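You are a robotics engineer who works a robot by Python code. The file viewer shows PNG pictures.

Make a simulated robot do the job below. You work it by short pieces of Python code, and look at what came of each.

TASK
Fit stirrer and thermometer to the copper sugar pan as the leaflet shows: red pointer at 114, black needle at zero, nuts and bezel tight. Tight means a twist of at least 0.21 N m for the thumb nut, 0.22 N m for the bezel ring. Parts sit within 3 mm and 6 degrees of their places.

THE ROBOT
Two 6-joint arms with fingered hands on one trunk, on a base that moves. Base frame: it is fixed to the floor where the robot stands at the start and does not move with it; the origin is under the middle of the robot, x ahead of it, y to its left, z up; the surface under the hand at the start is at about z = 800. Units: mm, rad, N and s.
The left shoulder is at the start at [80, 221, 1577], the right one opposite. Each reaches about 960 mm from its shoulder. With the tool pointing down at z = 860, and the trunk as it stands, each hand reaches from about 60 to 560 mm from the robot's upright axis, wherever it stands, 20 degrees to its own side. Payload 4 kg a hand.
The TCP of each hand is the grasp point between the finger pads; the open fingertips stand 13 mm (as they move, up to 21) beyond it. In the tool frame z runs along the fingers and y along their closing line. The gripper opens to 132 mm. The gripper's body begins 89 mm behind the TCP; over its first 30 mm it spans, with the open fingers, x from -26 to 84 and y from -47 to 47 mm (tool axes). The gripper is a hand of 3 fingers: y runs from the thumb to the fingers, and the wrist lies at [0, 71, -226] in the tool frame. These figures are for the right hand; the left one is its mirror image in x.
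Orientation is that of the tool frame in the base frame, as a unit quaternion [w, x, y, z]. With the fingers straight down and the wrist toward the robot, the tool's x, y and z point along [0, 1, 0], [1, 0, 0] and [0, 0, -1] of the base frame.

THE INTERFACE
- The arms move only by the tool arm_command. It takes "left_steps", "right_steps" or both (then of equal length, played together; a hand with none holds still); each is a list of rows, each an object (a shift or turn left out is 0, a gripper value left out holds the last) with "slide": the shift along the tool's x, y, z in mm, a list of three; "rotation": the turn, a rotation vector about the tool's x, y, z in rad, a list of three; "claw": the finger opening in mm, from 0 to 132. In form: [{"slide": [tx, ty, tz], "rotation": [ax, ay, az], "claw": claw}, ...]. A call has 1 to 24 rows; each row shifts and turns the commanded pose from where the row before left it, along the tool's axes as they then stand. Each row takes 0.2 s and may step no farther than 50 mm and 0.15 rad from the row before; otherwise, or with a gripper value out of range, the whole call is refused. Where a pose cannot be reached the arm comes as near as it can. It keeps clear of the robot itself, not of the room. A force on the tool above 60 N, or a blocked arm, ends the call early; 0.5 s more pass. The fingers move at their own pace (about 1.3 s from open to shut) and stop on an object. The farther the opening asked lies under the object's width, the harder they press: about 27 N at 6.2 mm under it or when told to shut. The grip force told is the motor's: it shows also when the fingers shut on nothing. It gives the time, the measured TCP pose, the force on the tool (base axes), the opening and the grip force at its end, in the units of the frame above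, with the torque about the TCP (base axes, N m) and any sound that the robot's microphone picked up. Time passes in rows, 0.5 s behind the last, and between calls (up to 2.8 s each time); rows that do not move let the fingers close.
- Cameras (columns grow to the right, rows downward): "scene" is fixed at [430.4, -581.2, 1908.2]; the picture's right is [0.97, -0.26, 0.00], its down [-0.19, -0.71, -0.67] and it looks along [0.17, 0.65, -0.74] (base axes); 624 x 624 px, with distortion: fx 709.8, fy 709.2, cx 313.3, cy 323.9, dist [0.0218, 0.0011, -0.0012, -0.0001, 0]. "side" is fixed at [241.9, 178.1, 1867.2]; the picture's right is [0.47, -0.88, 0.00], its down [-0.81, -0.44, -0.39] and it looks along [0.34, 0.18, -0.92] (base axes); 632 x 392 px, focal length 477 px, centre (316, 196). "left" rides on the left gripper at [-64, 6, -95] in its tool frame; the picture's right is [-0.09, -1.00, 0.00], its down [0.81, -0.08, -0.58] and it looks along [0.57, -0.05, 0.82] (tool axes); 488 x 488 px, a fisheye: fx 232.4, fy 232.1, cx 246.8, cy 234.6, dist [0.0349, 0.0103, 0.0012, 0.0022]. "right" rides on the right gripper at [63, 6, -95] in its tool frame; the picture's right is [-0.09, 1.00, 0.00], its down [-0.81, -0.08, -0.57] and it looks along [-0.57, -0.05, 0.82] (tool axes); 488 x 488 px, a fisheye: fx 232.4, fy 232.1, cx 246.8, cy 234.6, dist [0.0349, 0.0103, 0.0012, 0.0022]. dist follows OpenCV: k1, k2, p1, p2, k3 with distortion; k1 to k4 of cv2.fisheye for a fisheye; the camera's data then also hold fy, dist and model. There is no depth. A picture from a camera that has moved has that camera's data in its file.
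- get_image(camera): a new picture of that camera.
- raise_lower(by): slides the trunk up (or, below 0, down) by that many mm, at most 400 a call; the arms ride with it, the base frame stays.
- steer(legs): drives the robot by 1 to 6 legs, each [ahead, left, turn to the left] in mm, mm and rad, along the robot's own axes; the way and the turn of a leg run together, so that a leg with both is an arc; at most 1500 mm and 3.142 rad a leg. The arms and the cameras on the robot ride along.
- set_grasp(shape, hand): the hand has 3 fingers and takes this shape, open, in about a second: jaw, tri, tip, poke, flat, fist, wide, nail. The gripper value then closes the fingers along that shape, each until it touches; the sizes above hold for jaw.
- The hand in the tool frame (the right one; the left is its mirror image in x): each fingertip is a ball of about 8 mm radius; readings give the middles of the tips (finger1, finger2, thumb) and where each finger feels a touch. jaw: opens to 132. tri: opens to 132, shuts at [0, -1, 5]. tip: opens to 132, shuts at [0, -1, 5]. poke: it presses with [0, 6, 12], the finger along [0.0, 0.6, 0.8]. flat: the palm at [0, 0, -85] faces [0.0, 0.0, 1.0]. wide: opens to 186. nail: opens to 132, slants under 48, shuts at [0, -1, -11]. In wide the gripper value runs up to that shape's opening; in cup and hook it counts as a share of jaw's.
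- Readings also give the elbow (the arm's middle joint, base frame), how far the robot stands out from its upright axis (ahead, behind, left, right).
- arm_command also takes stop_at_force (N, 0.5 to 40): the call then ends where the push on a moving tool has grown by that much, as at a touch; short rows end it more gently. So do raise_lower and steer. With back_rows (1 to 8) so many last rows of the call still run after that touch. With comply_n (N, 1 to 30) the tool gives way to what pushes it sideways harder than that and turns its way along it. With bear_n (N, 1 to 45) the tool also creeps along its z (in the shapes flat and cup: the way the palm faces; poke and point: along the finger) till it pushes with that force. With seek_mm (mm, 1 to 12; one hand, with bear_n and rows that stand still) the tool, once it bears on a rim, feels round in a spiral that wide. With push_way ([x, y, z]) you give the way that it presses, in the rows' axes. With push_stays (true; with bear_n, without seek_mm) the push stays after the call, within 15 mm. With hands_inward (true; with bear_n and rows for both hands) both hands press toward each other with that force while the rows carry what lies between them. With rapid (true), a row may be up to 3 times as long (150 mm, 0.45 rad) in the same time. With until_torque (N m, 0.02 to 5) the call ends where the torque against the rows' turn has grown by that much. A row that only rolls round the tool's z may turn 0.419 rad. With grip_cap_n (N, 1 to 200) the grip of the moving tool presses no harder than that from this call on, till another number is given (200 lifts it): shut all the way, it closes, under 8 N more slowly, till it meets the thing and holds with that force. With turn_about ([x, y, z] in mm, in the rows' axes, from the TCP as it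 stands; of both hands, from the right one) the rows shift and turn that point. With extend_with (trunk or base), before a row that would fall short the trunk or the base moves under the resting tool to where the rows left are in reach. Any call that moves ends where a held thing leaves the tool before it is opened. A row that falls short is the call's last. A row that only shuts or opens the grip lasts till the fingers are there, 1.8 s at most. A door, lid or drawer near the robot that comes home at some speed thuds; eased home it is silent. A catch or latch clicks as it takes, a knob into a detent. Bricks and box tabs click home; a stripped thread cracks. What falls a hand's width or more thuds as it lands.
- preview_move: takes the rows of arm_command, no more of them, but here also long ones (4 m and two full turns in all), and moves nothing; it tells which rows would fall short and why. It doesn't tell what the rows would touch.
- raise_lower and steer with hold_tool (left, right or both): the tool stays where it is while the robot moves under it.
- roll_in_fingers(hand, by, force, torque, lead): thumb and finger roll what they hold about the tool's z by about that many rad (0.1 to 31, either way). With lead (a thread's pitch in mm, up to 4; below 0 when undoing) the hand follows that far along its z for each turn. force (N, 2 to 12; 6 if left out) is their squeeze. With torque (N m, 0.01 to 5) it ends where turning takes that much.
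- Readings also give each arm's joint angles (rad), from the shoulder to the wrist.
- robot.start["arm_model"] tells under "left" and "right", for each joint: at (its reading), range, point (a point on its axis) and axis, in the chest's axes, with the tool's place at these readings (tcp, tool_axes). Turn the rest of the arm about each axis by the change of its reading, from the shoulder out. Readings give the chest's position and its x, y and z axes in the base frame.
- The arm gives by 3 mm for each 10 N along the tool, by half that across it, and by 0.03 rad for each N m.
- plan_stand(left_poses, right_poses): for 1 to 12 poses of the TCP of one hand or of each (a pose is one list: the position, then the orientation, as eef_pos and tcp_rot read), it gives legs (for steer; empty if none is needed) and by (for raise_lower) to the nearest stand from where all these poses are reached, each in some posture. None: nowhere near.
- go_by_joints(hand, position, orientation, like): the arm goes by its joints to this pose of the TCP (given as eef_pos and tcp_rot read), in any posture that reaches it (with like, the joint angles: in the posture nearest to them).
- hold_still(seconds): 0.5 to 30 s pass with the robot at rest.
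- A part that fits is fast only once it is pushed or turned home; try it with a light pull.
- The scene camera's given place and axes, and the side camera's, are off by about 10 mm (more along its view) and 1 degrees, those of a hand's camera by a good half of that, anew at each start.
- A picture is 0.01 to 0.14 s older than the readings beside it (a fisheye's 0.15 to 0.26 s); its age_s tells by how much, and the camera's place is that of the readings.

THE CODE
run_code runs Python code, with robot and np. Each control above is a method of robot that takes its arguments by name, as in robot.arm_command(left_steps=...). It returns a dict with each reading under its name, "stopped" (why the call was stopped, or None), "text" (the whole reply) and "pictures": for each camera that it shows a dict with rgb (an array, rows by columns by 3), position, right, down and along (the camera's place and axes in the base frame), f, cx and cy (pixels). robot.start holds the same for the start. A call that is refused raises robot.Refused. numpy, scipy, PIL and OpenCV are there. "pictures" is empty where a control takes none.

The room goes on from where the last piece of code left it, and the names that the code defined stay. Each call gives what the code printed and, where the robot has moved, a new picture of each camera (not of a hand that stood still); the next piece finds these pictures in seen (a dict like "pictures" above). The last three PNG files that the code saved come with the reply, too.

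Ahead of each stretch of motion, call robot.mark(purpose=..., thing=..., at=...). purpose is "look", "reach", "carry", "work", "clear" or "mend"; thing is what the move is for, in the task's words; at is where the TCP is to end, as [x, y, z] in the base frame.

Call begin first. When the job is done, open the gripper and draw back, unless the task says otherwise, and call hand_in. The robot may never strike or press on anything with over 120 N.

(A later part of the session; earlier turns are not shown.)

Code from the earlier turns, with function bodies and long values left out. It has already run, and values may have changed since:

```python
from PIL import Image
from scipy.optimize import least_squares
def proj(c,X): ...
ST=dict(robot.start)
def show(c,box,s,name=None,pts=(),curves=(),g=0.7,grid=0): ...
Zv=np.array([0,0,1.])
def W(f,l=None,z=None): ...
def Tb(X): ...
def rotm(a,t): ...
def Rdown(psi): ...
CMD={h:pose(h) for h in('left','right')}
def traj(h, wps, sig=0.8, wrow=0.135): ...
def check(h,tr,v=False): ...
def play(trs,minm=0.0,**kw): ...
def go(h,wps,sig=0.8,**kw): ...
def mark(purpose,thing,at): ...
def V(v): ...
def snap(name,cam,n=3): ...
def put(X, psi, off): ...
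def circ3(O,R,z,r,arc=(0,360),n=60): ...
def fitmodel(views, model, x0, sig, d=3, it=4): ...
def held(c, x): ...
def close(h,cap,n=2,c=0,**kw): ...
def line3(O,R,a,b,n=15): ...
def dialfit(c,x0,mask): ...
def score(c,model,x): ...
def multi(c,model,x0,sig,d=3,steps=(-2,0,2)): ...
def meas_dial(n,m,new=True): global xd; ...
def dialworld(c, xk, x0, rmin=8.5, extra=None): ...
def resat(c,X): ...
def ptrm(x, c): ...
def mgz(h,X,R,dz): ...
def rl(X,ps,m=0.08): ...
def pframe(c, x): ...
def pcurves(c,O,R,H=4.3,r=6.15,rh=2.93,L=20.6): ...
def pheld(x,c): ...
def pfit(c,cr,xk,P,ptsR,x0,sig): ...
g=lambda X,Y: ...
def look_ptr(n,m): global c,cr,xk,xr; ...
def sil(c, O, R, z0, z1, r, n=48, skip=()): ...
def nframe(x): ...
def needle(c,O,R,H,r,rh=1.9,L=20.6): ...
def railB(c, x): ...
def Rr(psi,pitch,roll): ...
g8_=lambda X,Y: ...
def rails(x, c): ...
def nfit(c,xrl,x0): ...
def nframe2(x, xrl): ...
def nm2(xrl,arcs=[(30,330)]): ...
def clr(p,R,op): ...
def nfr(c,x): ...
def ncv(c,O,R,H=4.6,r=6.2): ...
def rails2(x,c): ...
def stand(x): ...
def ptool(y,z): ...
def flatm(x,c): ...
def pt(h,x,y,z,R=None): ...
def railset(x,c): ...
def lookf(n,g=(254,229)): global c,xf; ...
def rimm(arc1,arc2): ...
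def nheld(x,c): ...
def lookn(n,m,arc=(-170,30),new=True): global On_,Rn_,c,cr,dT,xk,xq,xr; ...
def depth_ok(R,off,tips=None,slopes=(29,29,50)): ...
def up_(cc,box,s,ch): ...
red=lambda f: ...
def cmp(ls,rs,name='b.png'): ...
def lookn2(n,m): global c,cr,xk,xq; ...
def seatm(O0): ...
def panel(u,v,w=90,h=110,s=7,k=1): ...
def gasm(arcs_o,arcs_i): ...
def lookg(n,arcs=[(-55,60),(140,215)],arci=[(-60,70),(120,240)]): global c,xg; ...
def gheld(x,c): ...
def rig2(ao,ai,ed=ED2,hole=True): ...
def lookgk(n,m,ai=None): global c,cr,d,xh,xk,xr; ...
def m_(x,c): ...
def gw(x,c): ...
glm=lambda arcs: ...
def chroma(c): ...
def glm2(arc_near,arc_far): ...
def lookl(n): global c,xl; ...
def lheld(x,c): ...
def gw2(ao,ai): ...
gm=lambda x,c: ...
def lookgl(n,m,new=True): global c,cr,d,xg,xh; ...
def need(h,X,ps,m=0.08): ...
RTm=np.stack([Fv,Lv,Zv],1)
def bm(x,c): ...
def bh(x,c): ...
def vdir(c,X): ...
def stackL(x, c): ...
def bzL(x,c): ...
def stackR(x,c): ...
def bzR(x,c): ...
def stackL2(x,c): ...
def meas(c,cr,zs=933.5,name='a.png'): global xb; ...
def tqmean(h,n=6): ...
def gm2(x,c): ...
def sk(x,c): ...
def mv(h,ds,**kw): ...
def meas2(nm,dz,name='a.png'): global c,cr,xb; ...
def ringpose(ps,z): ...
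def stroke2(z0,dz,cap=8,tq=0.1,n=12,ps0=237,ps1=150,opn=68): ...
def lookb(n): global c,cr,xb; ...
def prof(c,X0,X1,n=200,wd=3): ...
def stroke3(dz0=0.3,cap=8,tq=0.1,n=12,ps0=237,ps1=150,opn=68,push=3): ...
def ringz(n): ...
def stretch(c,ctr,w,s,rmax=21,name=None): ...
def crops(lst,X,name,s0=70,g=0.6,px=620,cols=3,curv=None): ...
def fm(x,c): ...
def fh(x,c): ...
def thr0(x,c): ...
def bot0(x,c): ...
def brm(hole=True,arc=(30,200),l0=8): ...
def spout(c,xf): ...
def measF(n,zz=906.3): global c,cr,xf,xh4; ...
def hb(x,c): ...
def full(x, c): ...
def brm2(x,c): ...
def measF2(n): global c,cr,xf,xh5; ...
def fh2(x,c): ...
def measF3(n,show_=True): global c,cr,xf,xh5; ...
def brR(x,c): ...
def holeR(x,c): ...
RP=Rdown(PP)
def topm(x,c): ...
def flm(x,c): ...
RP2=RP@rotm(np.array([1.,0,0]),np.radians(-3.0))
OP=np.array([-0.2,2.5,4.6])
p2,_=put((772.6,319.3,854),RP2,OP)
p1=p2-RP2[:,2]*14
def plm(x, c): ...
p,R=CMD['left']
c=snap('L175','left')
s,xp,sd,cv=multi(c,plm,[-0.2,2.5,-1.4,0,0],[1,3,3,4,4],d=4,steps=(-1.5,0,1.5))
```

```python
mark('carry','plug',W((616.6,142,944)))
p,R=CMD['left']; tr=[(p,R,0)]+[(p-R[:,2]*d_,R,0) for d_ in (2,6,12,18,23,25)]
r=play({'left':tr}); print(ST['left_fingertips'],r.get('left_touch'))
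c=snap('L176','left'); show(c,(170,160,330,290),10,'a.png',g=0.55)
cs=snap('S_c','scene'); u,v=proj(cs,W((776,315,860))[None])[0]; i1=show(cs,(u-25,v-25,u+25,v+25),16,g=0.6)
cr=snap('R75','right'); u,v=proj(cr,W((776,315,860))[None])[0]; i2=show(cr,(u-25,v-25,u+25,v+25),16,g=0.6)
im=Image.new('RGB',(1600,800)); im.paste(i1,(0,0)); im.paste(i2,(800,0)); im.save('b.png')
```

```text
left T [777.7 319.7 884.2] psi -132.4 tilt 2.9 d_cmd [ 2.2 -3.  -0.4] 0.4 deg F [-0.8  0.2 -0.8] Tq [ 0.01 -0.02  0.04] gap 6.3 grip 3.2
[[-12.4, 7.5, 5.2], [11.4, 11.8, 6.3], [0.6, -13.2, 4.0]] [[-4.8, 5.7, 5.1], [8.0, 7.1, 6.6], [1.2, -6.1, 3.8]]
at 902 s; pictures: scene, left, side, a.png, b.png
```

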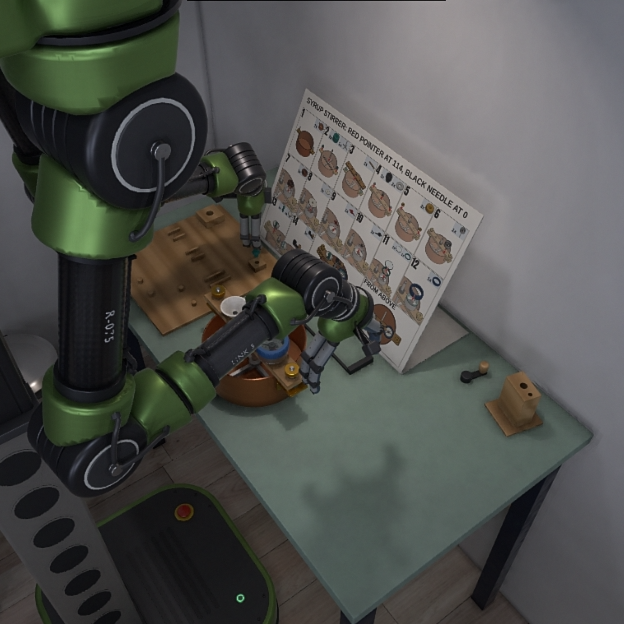

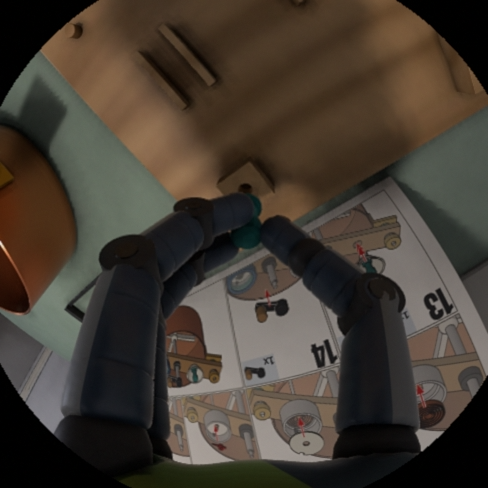

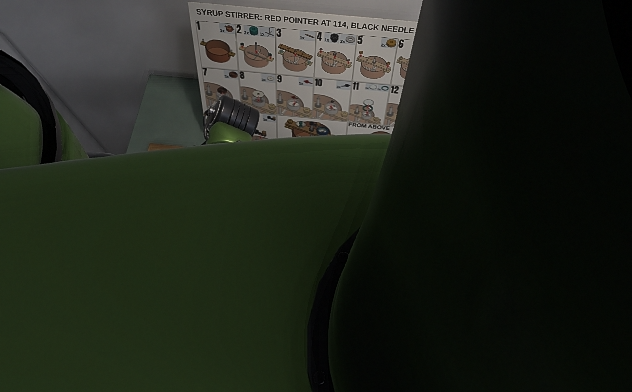

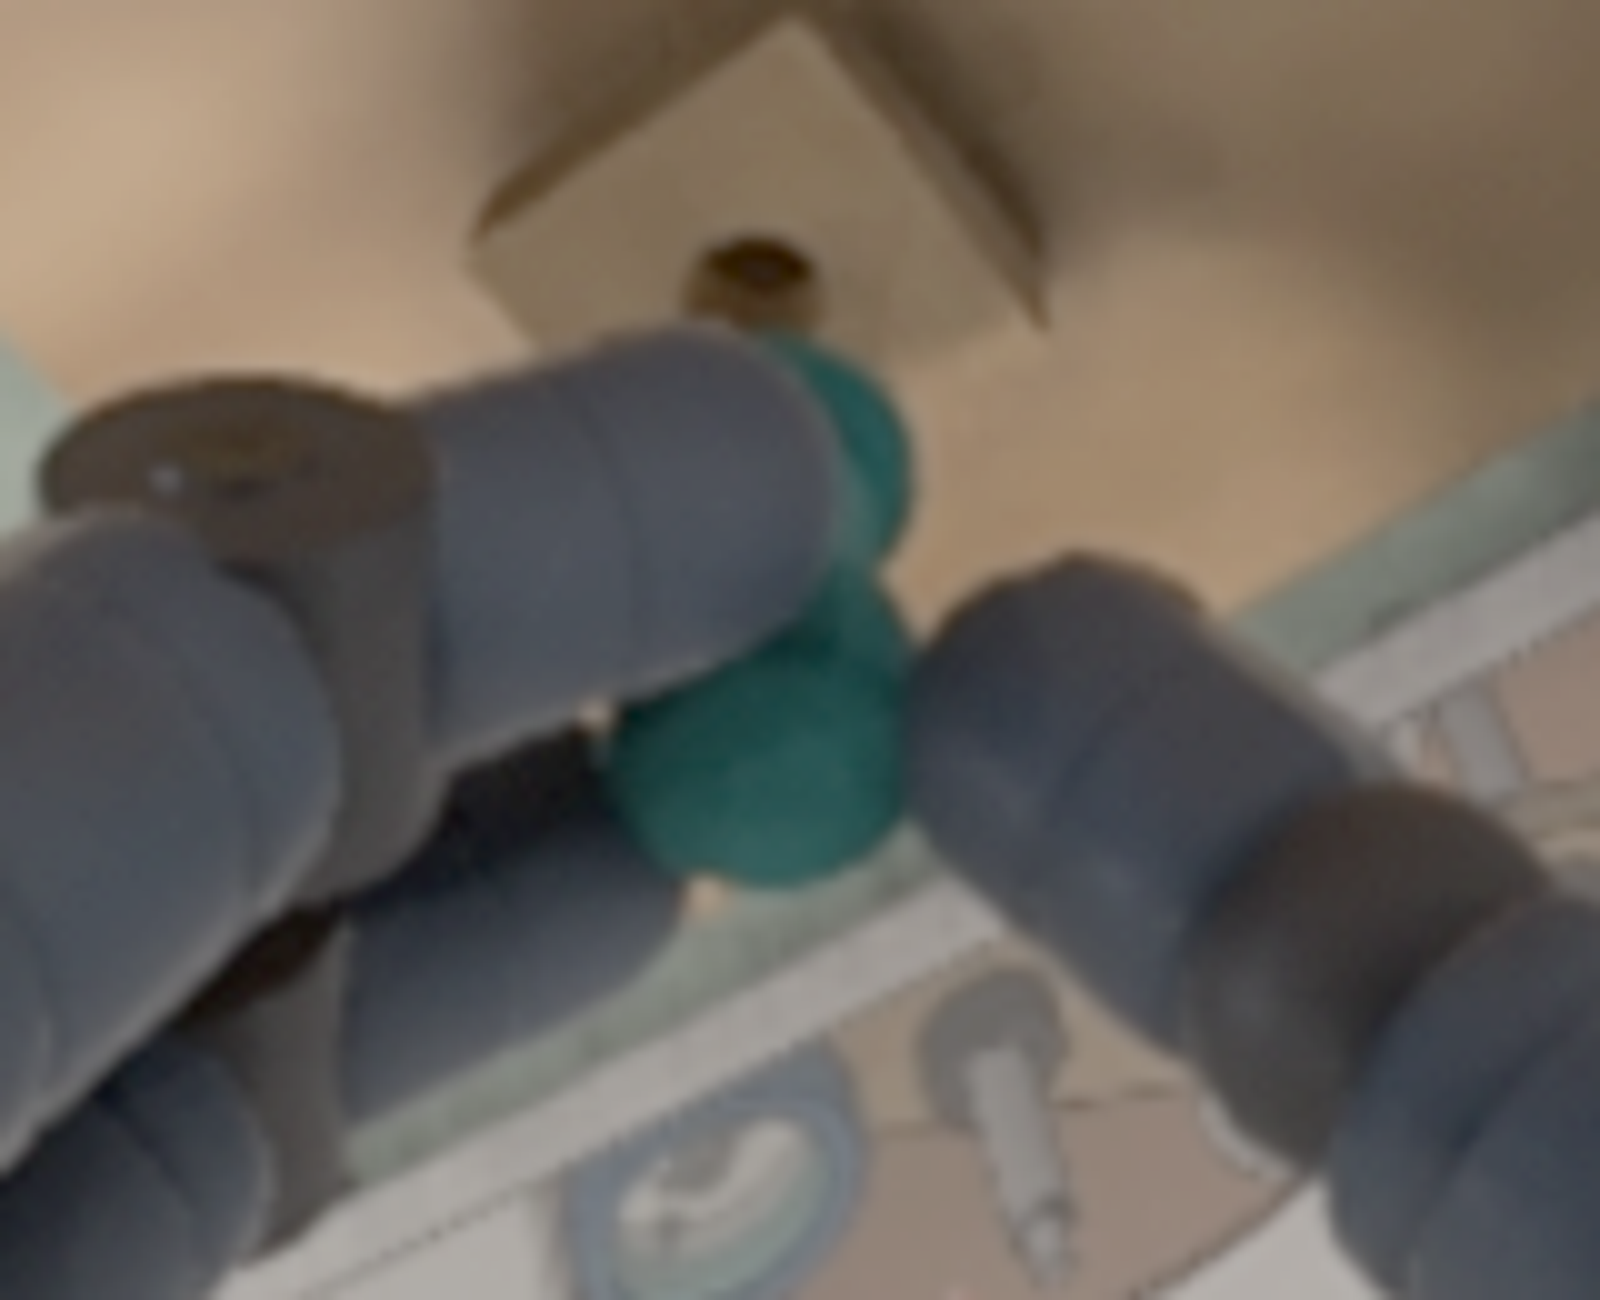

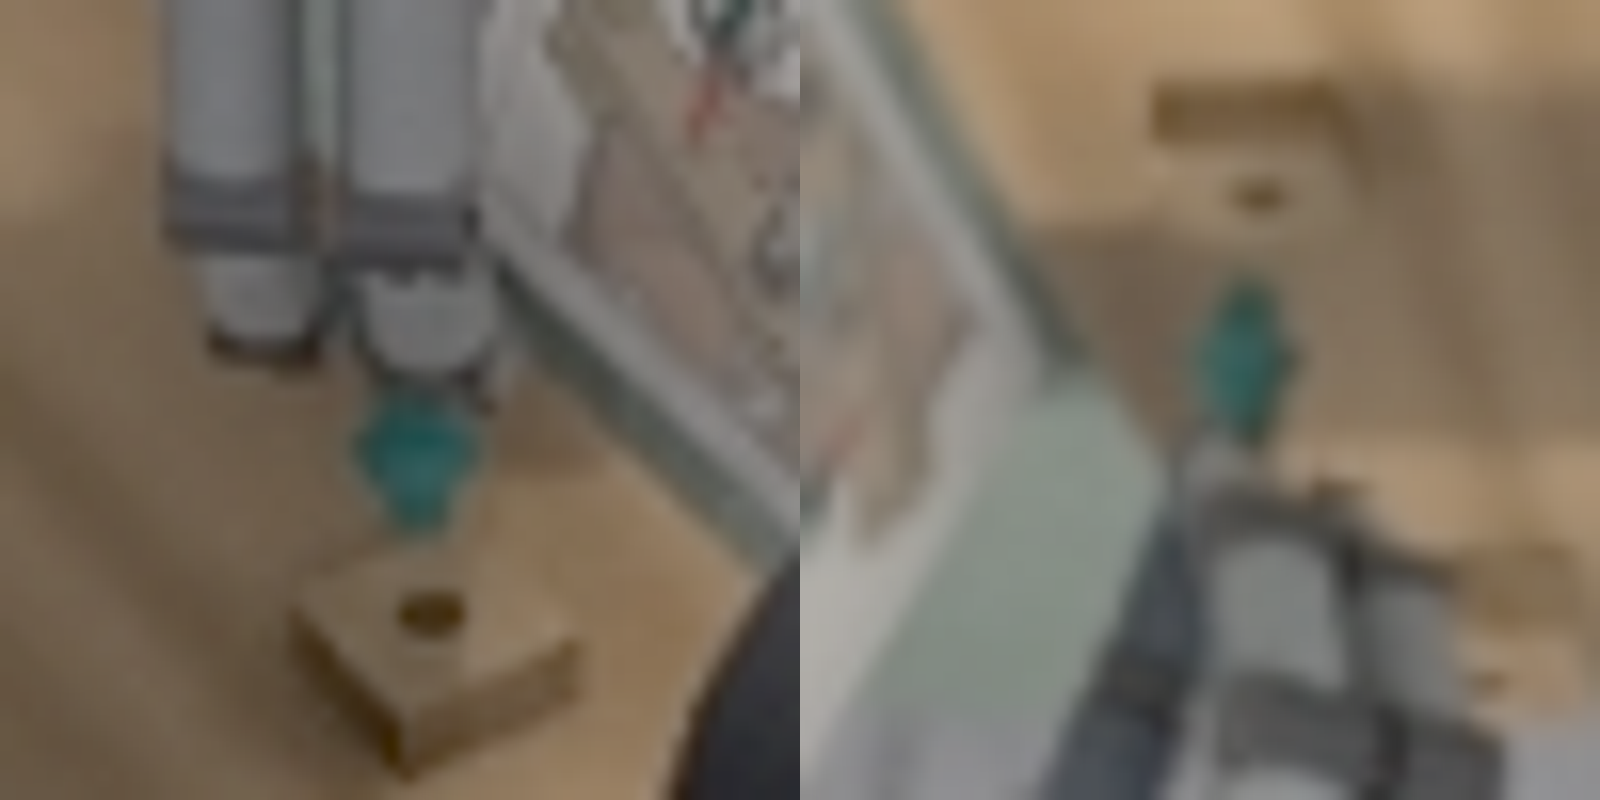

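```python
def blk(edges_,hole=False):
    def m(x,c):
        O=W(x[:3]); B=RTm@rotm(Zv,np.radians(x[3])); h=x[4]/2; out=[]
        E={'near':((-h,-h+2,0),(-h,h-2,0)),'far':((h,-h+2,0),(h,h-2,0)),'left':((-h+2,h,0),(h-2,h,0)),'right':((-h+2,-h,0),(h-2,-h,0)),'farL':((h,3,0),(h,h-2,0)),'rightN':((-h+2,-h,0),(-5,-h,0))}
        for e in edges_: out.append(line3(O,B,*E[e],14))
        if hole: out.append(circ3(O,B,0,x[5],(40,240),36))
        return out
    return m
ims=[]
for n,e,hole in (('L176',('near','left','farL','rightN'),True),('L175',('near','left','farL'),False),('L174',('near','left','farL'),False),('L173',('near','left','farL','rightN'),False),('L81',('near','left','right','far'),False),('L22',('near','left','right'),False)):
    c_=V(n)
    for sz in (30,):
        s,x,sd,cv=multi(c_,blk(e,hole),[772 if n>'L170' and len(n)==4 else 774.5,318.5 if len(n)==4 else 313.5,826,0,sz,5.2],[4,4,6,2,.001,1],d=4,steps=(-2,0,2)); print(n,sz,x.round(2),sd.round(2)[:3],round(s,2),'tool',((W(x[:3])-c_['tool'][0])@c_['tool'][1]).round(2))
    u,v=proj(c_,W(x[:3])[None])[0]; s_=45 if len(n)==4 else 65; ims.append(show(c_,(u-s_,v-s_,u+s_,v+s_),310/s_,g=0.55,curves=cv[0]).resize((620,620)))
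im=Image.new('RGB',(1860,1240))
for i,a_ in enumerate(ims): im.paste(a_,((i%3)*620,(i//3)*620))
im.save('a.png')
```

```text
L176 30 [774.43 317.07 825.82  -0.54  30.     4.71] [0.21 0.22 0.76] 0.67 tool [ 3.05  1.86 58.96]
L175 30 [773.42 317.64 828.    -0.73  30.     5.2 ] [0.24 0.2  0.65] 0.6 tool [ 1.92  2.22 31.8 ]
L174 30 [774.57 319.76 823.23   0.71  30.     5.2 ] [0.26 0.19 0.68] 0.68 tool [ 0.95 -0.77 35.24]
L173 30 [773.8  317.54 823.12   0.58  30.     5.2 ] [0.21 0.2  0.67] 0.58 tool [-2.96  1.45 58.88]
L81 30 [775.28 310.46 827.24  -0.03  30.     5.2 ] [0.08 0.16 0.26] 0.66 tool [-56.54  73.16   0.24]
L22 30 [773.83 314.18 822.33   0.69  30.     5.2 ] [0.11 0.08 0.74] 0.58 tool [-41.19  32.44  15.39]
at 902 s; pictures: a.png
```

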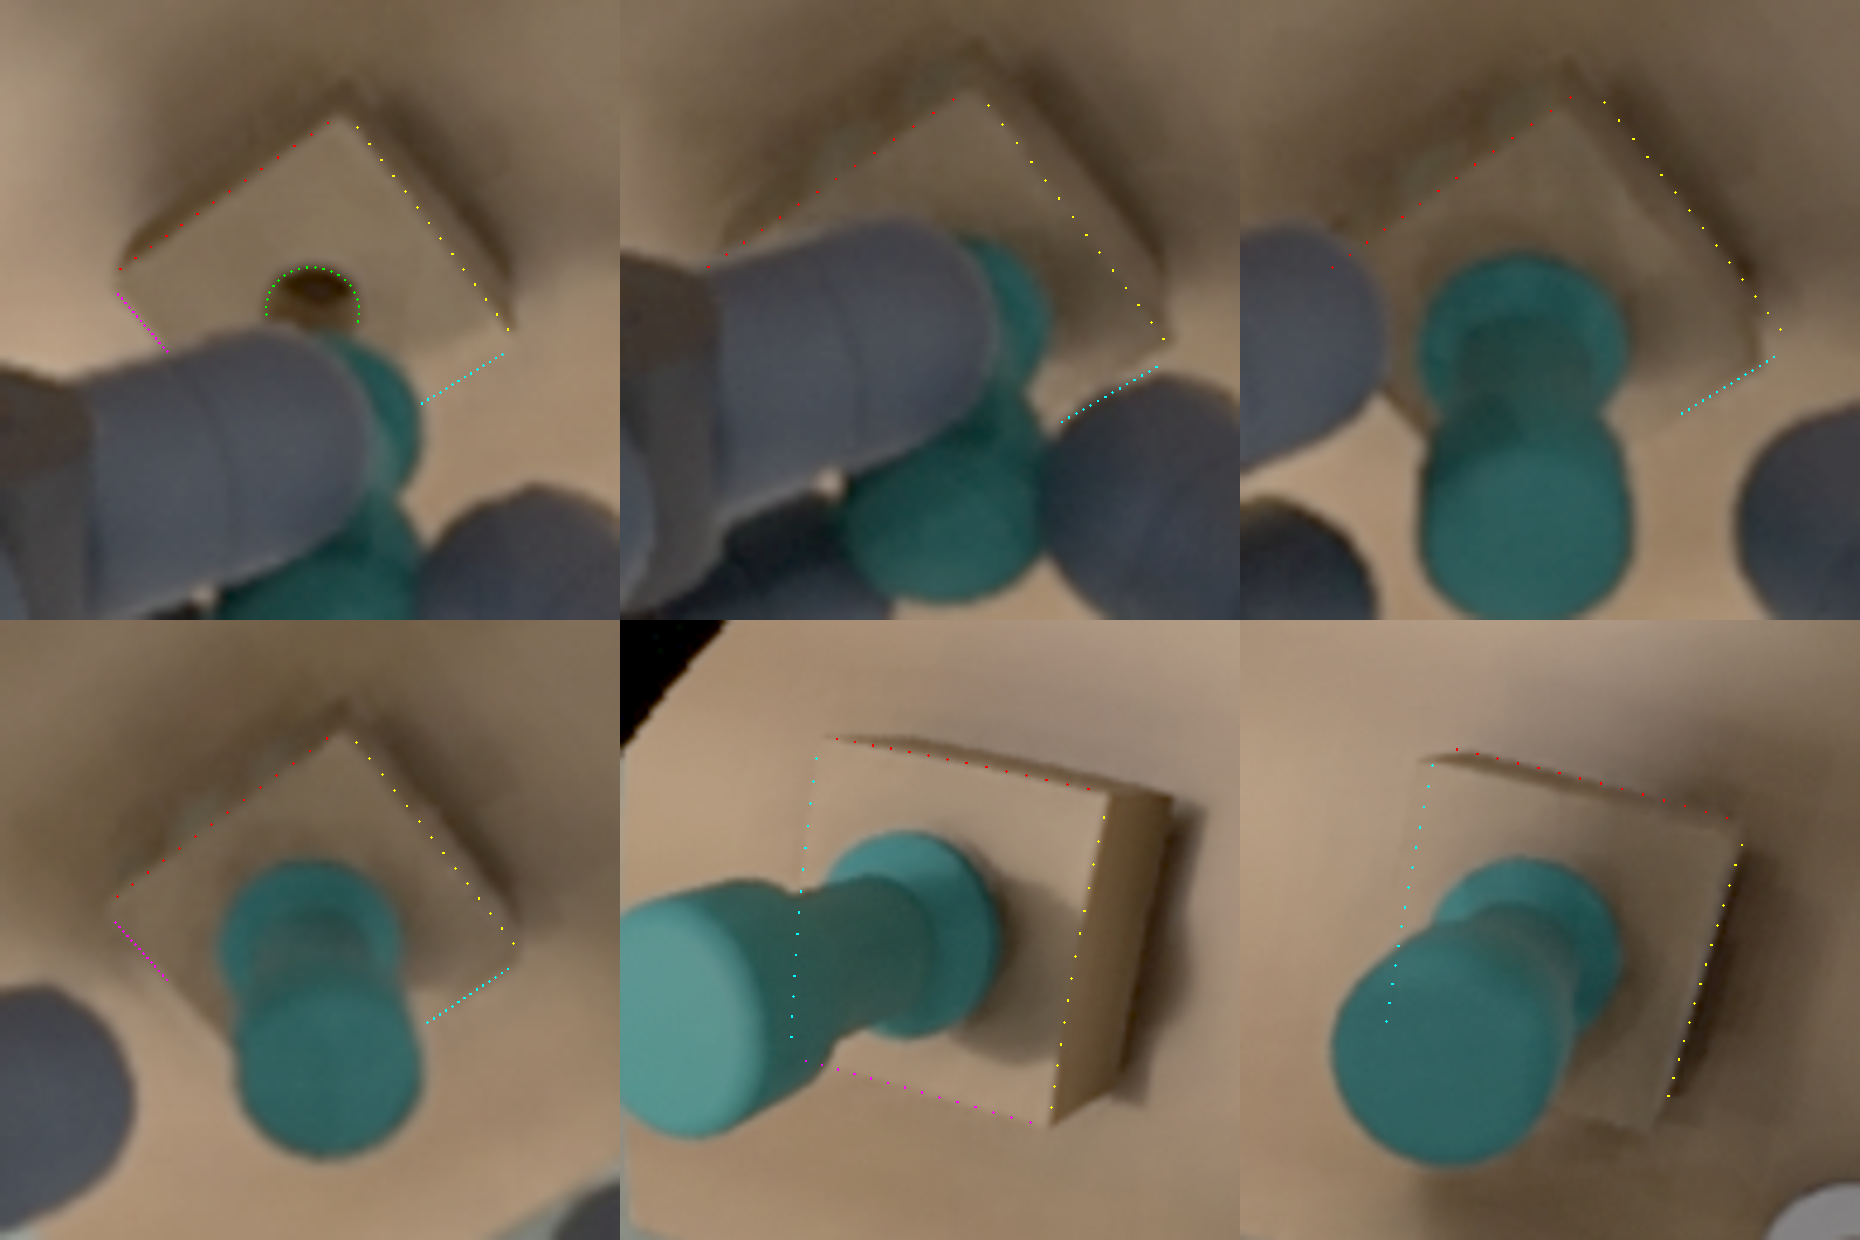

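```python
c5=V('L175'); c6=V('L176')
i1=show(c5,(210,155,290,240),12,g=0.5,grid=5); i2=show(c6,(210,155,290,240),12,g=0.5,grid=5)
im=Image.new('RGB',(1920,1020)); im.paste(i1,(0,0)); im.paste(i2,(960,0)); im.save('a.png')
def teal(c):
    f=c['f32']; q=np.log((f[...,1]+3)/(f[...,0]+3)); c2=dict(c); a_=np.clip((q+0.5)*120,1,255).astype(np.float32); c2['f32']=np.stack([a_,a_,a_],-1); c2['rgb']=c2['f32'].astype(np.uint8); return c2
def colm(arc): return lambda x,c:[circ3(c['tool'][0]+c['tool'][1]@x[:3],c['tool'][1],0,x[3],arc,72)]
x4,sd,cv=fitmodel([V('L174')],colm((85,275)),[0,2,27,8.5],[3,3,.001,1],d=3,it=5); print('L174 collar',x4.round(2))
for n in ('L175','L176'):
    x,sd,cv=fitmodel([V(n)],colm((190,310)),[1.2,1.2,28,x4[3]],[3,3,.001,.001],d=3,it=5); print(n,'collar',x.round(2),sd.round(2))
    x,sd,cv=fitmodel([V(n)],colm((-50,30)),[1.5,1.2,1,7.5],[3,3,.001,.001],d=2,it=5); print(n,'top',x.round(2),sd.round(2))
x,sd,cv=fitmodel([V('L174')],colm((-80,80)),[0.5,2,0,7.5],[3,3,.001,1],d=3,it=5); print('L174 top',x.round(2))
```

```text
L174 collar [ 0.31  2.05 27.    8.52]
L175 collar [ 0.88  1.21 28.    8.52] [0.14 0.11 0.   0.  ]
L175 top [1.46 1.26 1.   7.5 ] [0.1  0.21 0.   0.  ]
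L176 collar [ 0.5   1.11 28.    8.52] [0.13 0.09 0.   0.  ]
L176 top [1.41 1.12 1.   7.5 ] [0.1 0.2 0.  0. ]
L174 top [ 1.1   1.77 -0.    7.47]
at 902 s; pictures: a.png
```

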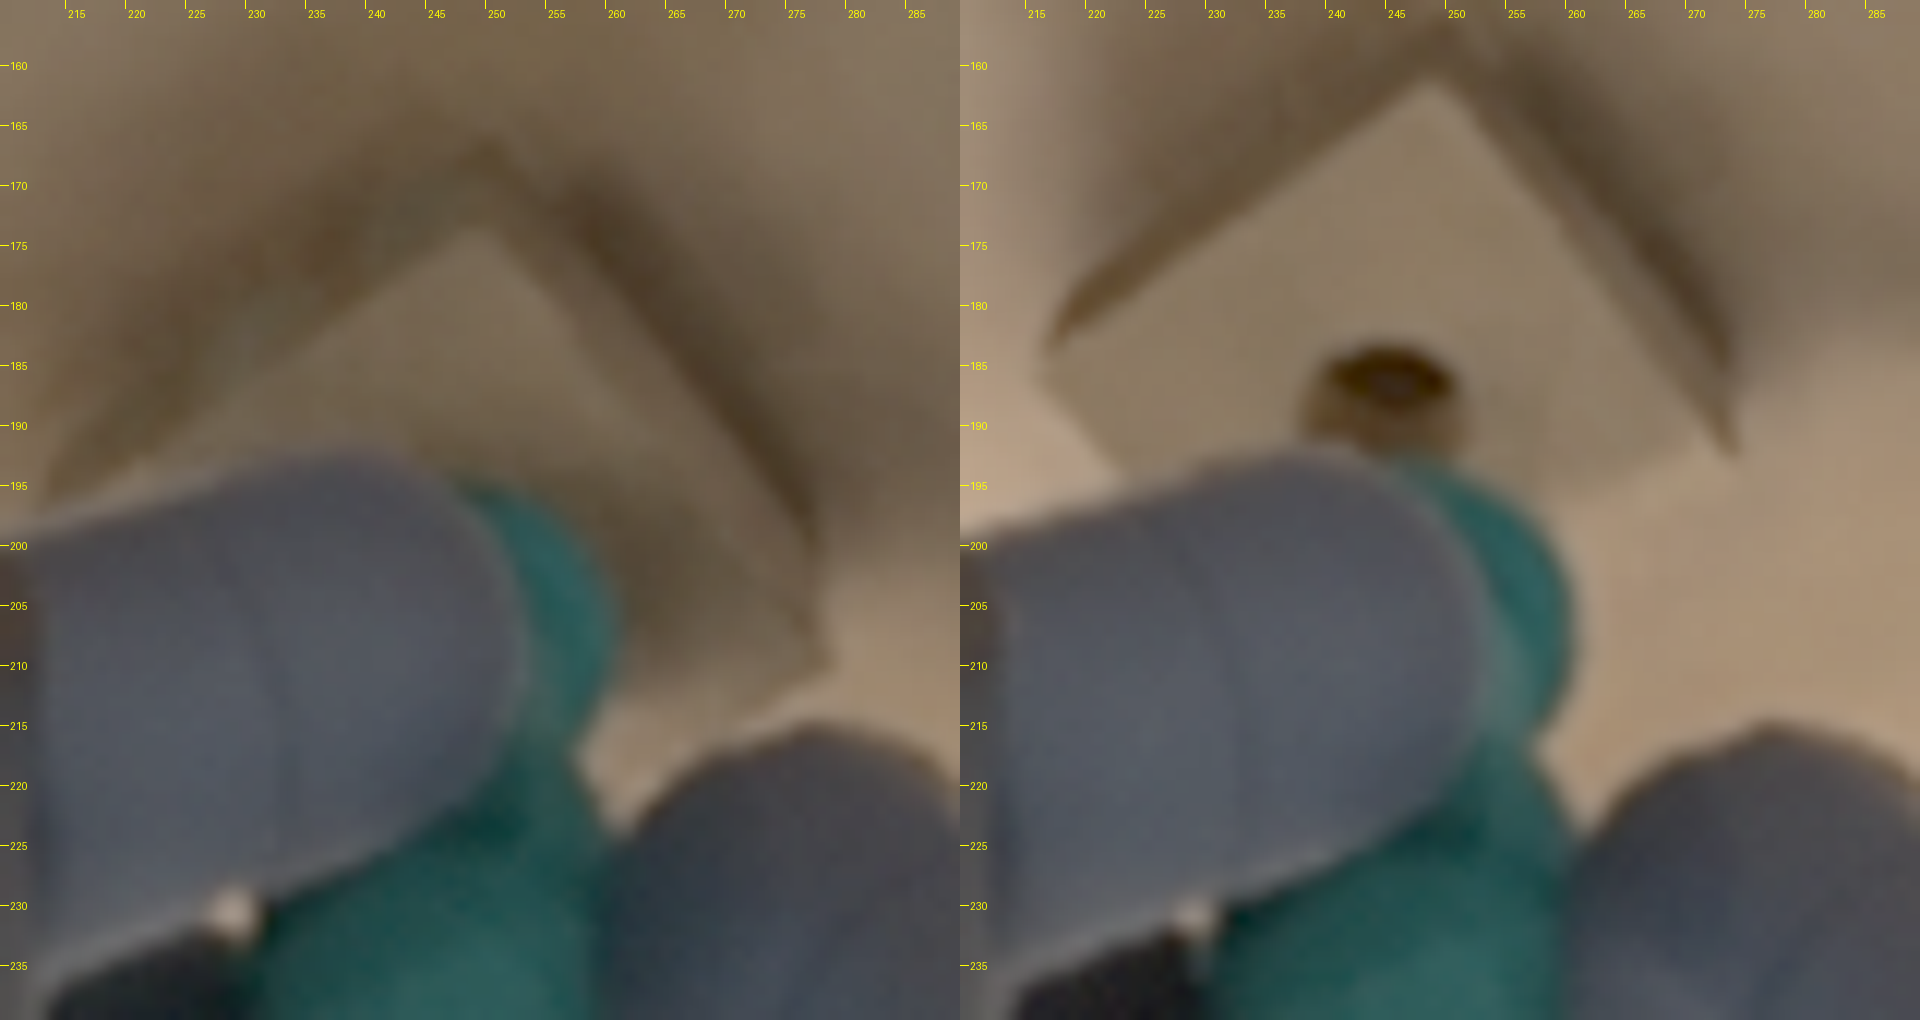

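```python
def ontool(c,u,v,z):
    p,R=c['tool']; f=lambda q:proj(c,(p+R@np.array([q[0],q[1],z]))[None])[0]-[u,v]; return np.r_[least_squares(f,[0,0]).x,z]
for z in (39,41,43): print(ontool(c6,247.5,192.3,z).round(2)+[4.3,0,0])
TIP=ontool(c6,247.5,192.3,41)+[4.3,0,0]; TIP[1]=1.1
PH=212; RH=Rdown(PH); pH,_=put((616.6,144.5,930),RH,TIP); print(Tb(pH))
wps=[(W((770,310,915)),RP,14),(W((725,265,965)),Rdown(223),26),(W((660,190,988)),Rdown(216),28),(pH+W((4,5,16)),RH,18),(pH,RH,8)]
tr=traj('left',wps); print(len(tr),check('left',tr)); r=play({'left':tr}); print(ST['left_fingertips'],r.get('left_touch'))
c=snap('L177','left'); cr=snap('R76','right')
show(c,(170,130,330,260),11,'a.png',g=0.55,grid=10)
u,v=proj(cr,W((617,140,930))[None])[0]; show(cr,(u-30,v-30,u+30,v+30),17,'b.png',g=0.6)
```

```text
[ 0.13  0.8  39.  ]
[ 1.04  0.71 41.  ]
[ 1.96  0.62 43.  ]
[616.98 145.97 971.  ]
17 0.5670422710362408
left T [616.2 144.2 972.8] psi -148.1 tilt 0.3 d_cmd [-0.8 -1.8  1.8] 0.3 deg F [-0.  -0.3  0.1] Tq [-0.01 -0.02 -0.01] gap 6.2 grip 3.2
[[-12.4, 7.5, 5.2], [11.4, 11.8, 6.3], [0.6, -13.2, 4.0]] [[-4.9, 4.6, 5.0], [8.4, 7.6, 6.0], [0.6, -6.2, 4.8]]
at 905 s; pictures: scene, left, side, a.png, b.png
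```

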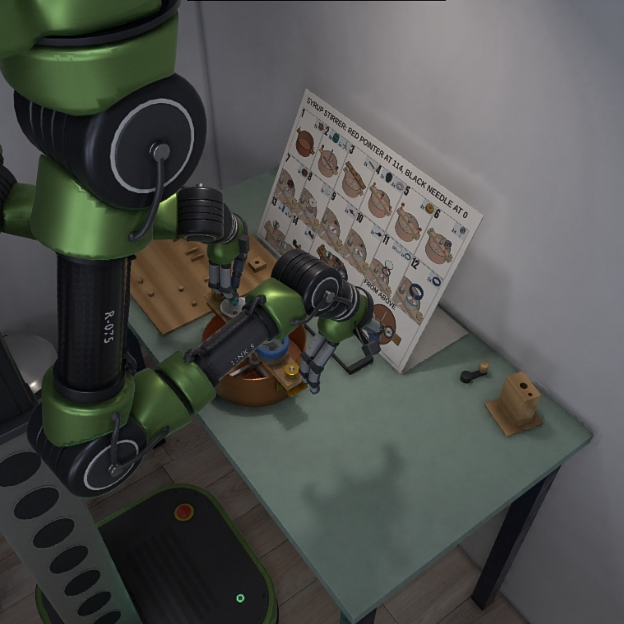

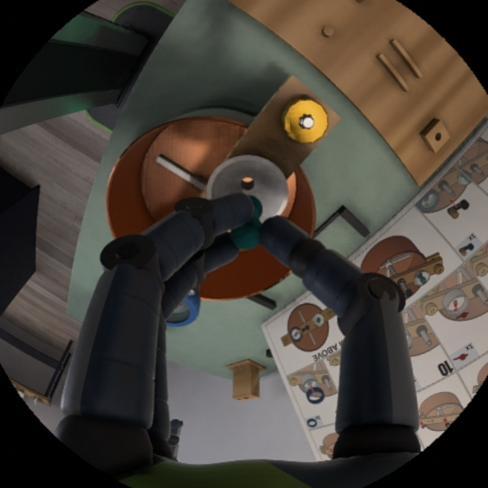

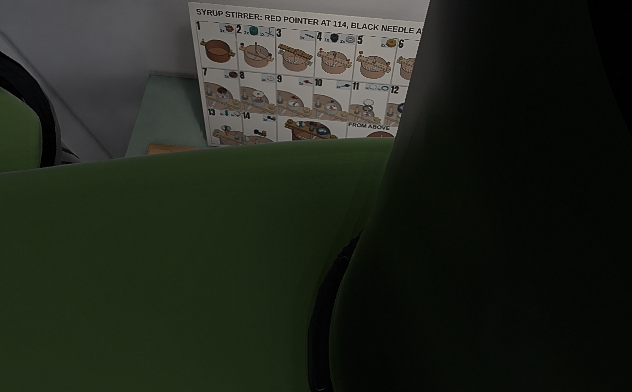

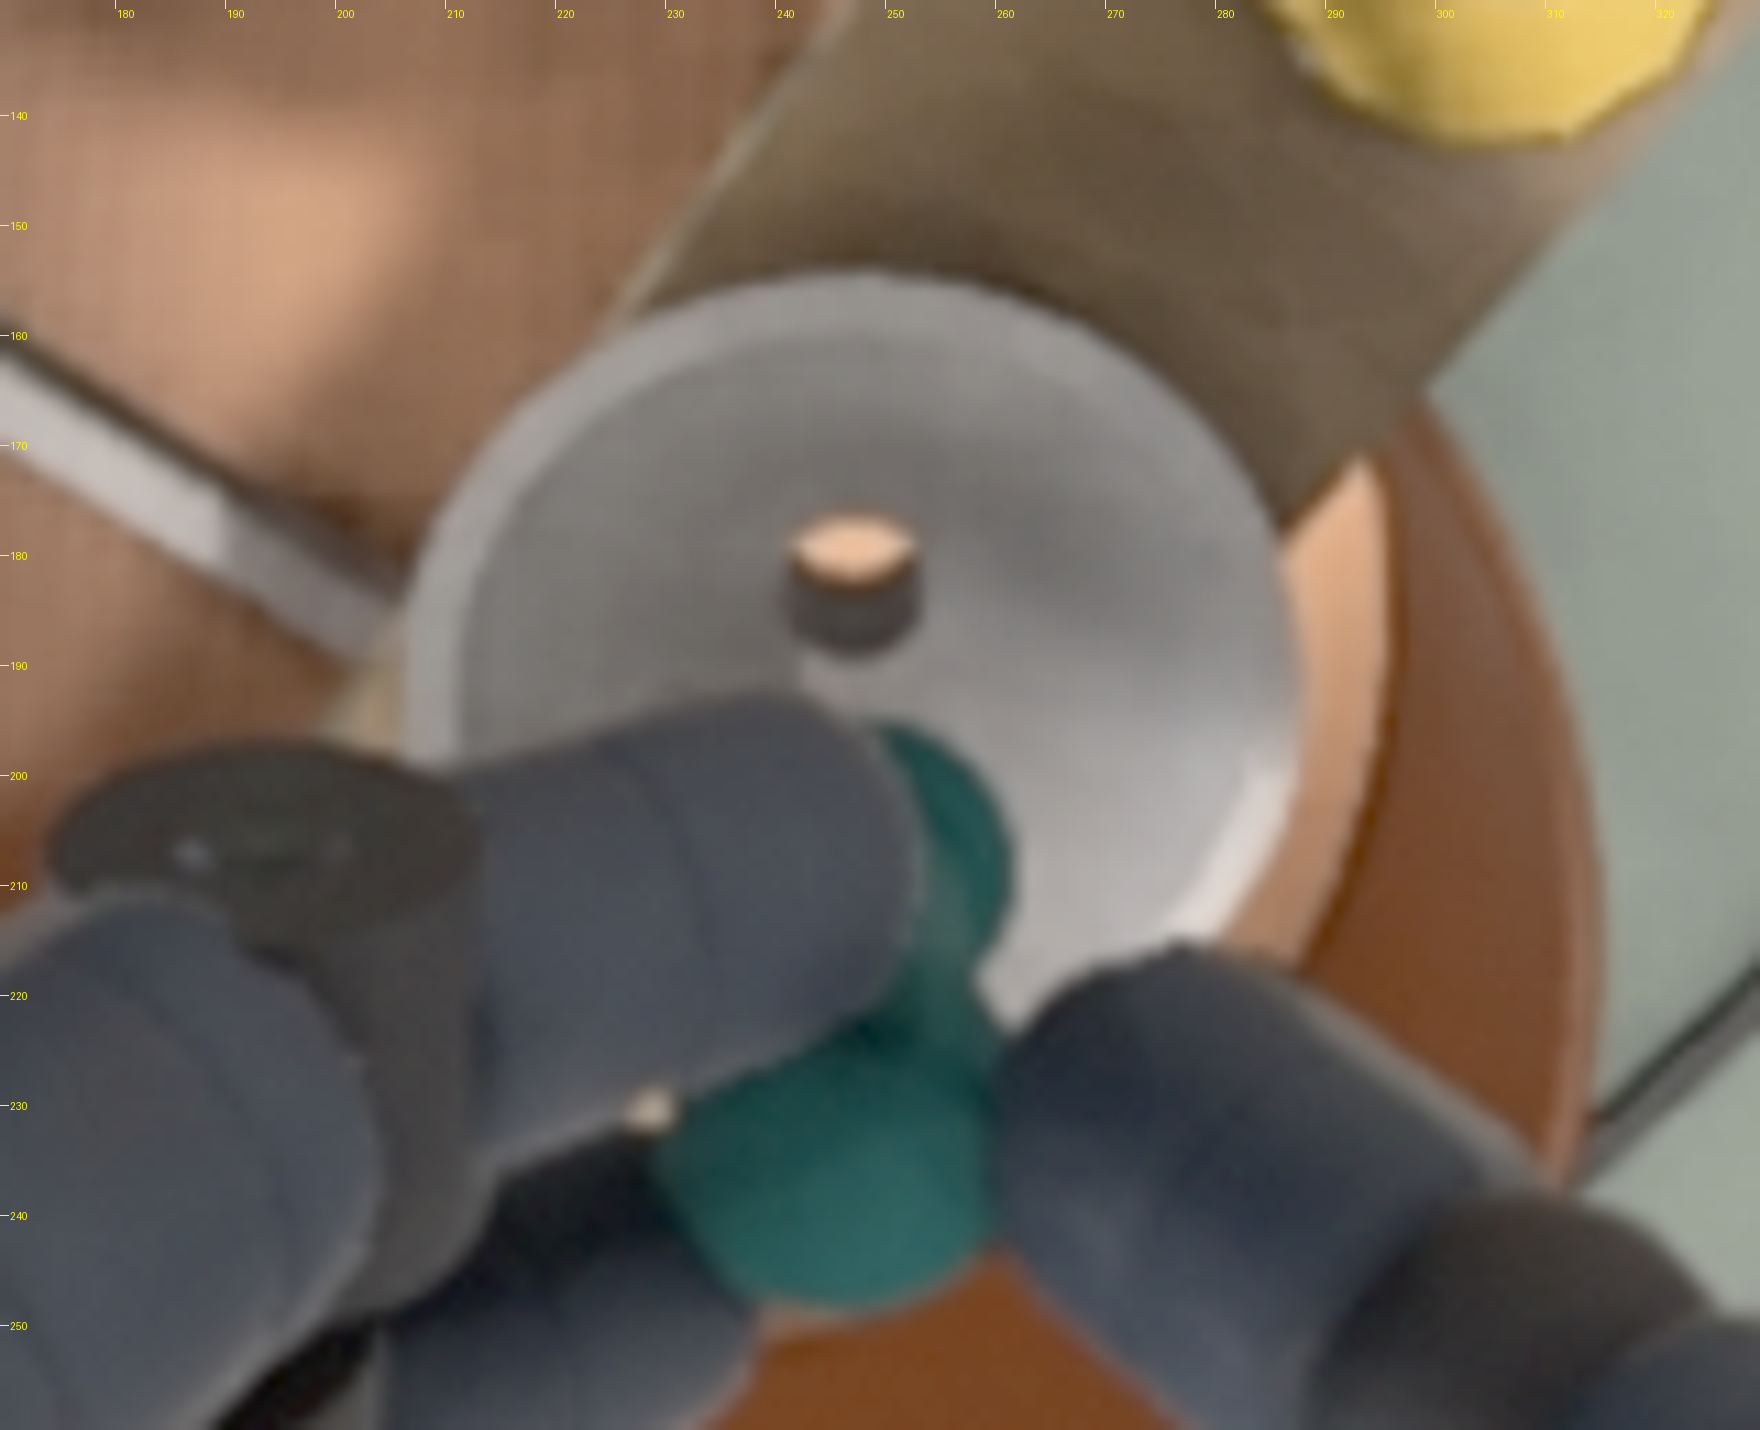

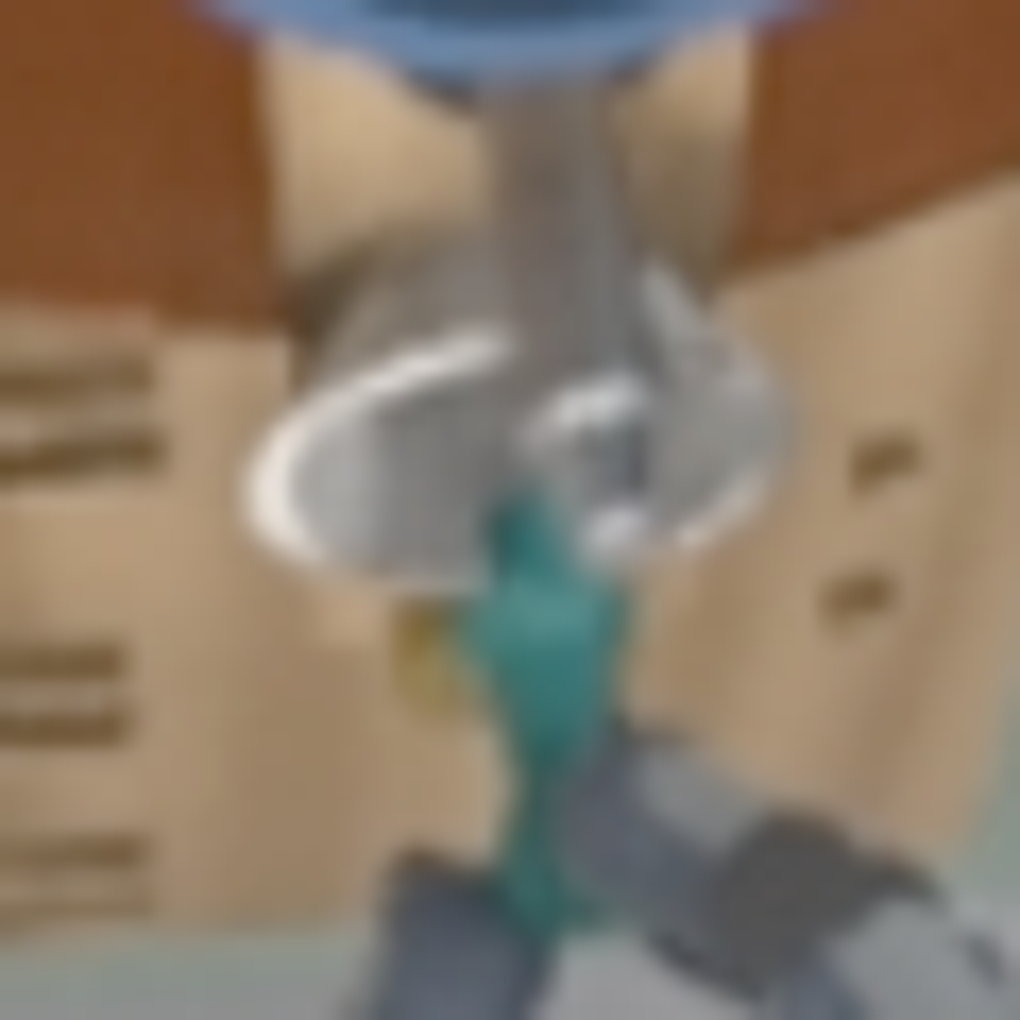

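```python
def fw(arc,thr=True):
    def m(x,c):
        O=W(x[:3]); a_=vdir(c,O); out=[circ3(O,RTm,0,27.1,(a_+180+arc[0],a_+180+arc[1]),72),circ3(O,RTm,0,23.8,(a_+180+arc[0],a_+180+arc[1]),72)]
        if thr: out.append(circ3(O+W((x[3],x[4],0)),RTm,-19.3,4.9,(0,340),24))
        return out
    return m
s,xw,sd,cv=multi(c,fw((-115,85)),[616.6,144.5,924,0,0],[3,3,3,.5,.5],d=4,steps=(-2,0,2)); print('funnel',xw.round(2),sd.round(2),round(s,2))
def plugfit(c):
    xc_,sd,cvc=fitmodel([c],colm((195,305)),[0.8,1.1,28,8.52],[3,3,.001,.001],d=3,it=5); xt_,sd,cvt=fitmodel([c],colm((-45,30)),[1.4,1.1,1,7.5],[3,3,.001,.001],d=2,it=5)
    tip=xc_[:3]+(xc_[:3]-xt_[:3])*13/27; print('collar',xc_[:3].round(2),'top',xt_[:3].round(2),'tip',tip.round(2)); return tip,cvc[0]+cvt[0]
for n in ('L175','L176','L177'): tip,cvp=plugfit(V(n))
p,R=c['tool']; thr=xw[:3]+[xw[3],xw[4],-19.3]; print('throat-tip',(thr-Tb(p+R@tip)).round(2))
show(c,(190,140,300,260),9,'a.png',g=0.55,curves=cv[0]+cvp)
def rimR2(x,c): return [circ3(W(x[:3]),RTm,0,27.1,[(-60,70),(130,200)],72)]
xr2,sd,cvr=fitmodel([cr],rimR2,[615.5,139,925],[2,.01,2],d=3,it=5); print(xr2.round(2))
off=xr2[:3]-xw[:3]
cur=[proj(cr,circ3(p+W(off)+R@(tip+(np.array([1.4,1.1,1])-tip)*(41-z_)/40),R,0,r_,(0,345),24)[0]) for z_,r_ in((41,4.3),(28,8.5),(1,7.5))]
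show(cr,(u-30,v-30,u+30,v+30),17,'b.png',g=0.6,curves=cvr[0]+cur)
```

```text
funnel [617.61 144.12 922.49  -0.15   0.22] [0.09 0.1  0.4  0.15 0.15] 0.74
collar [ 0.91  1.22 28.  ] top [1.51 1.46 1.  ] tip [ 0.62  1.1  41.  ]
collar [ 0.49  1.15 28.  ] top [1.41 1.1  1.  ] tip [ 0.05  1.17 41.  ]
collar [ 1.14  0.57 28.  ] top [1.65 0.41 1.  ] tip [ 0.89  0.65 41.  ]
throat-tip [  0.56  -0.53 -26.81]
[615.44 139.   925.5 ]
at 905 s; pictures: a.png, b.png
```

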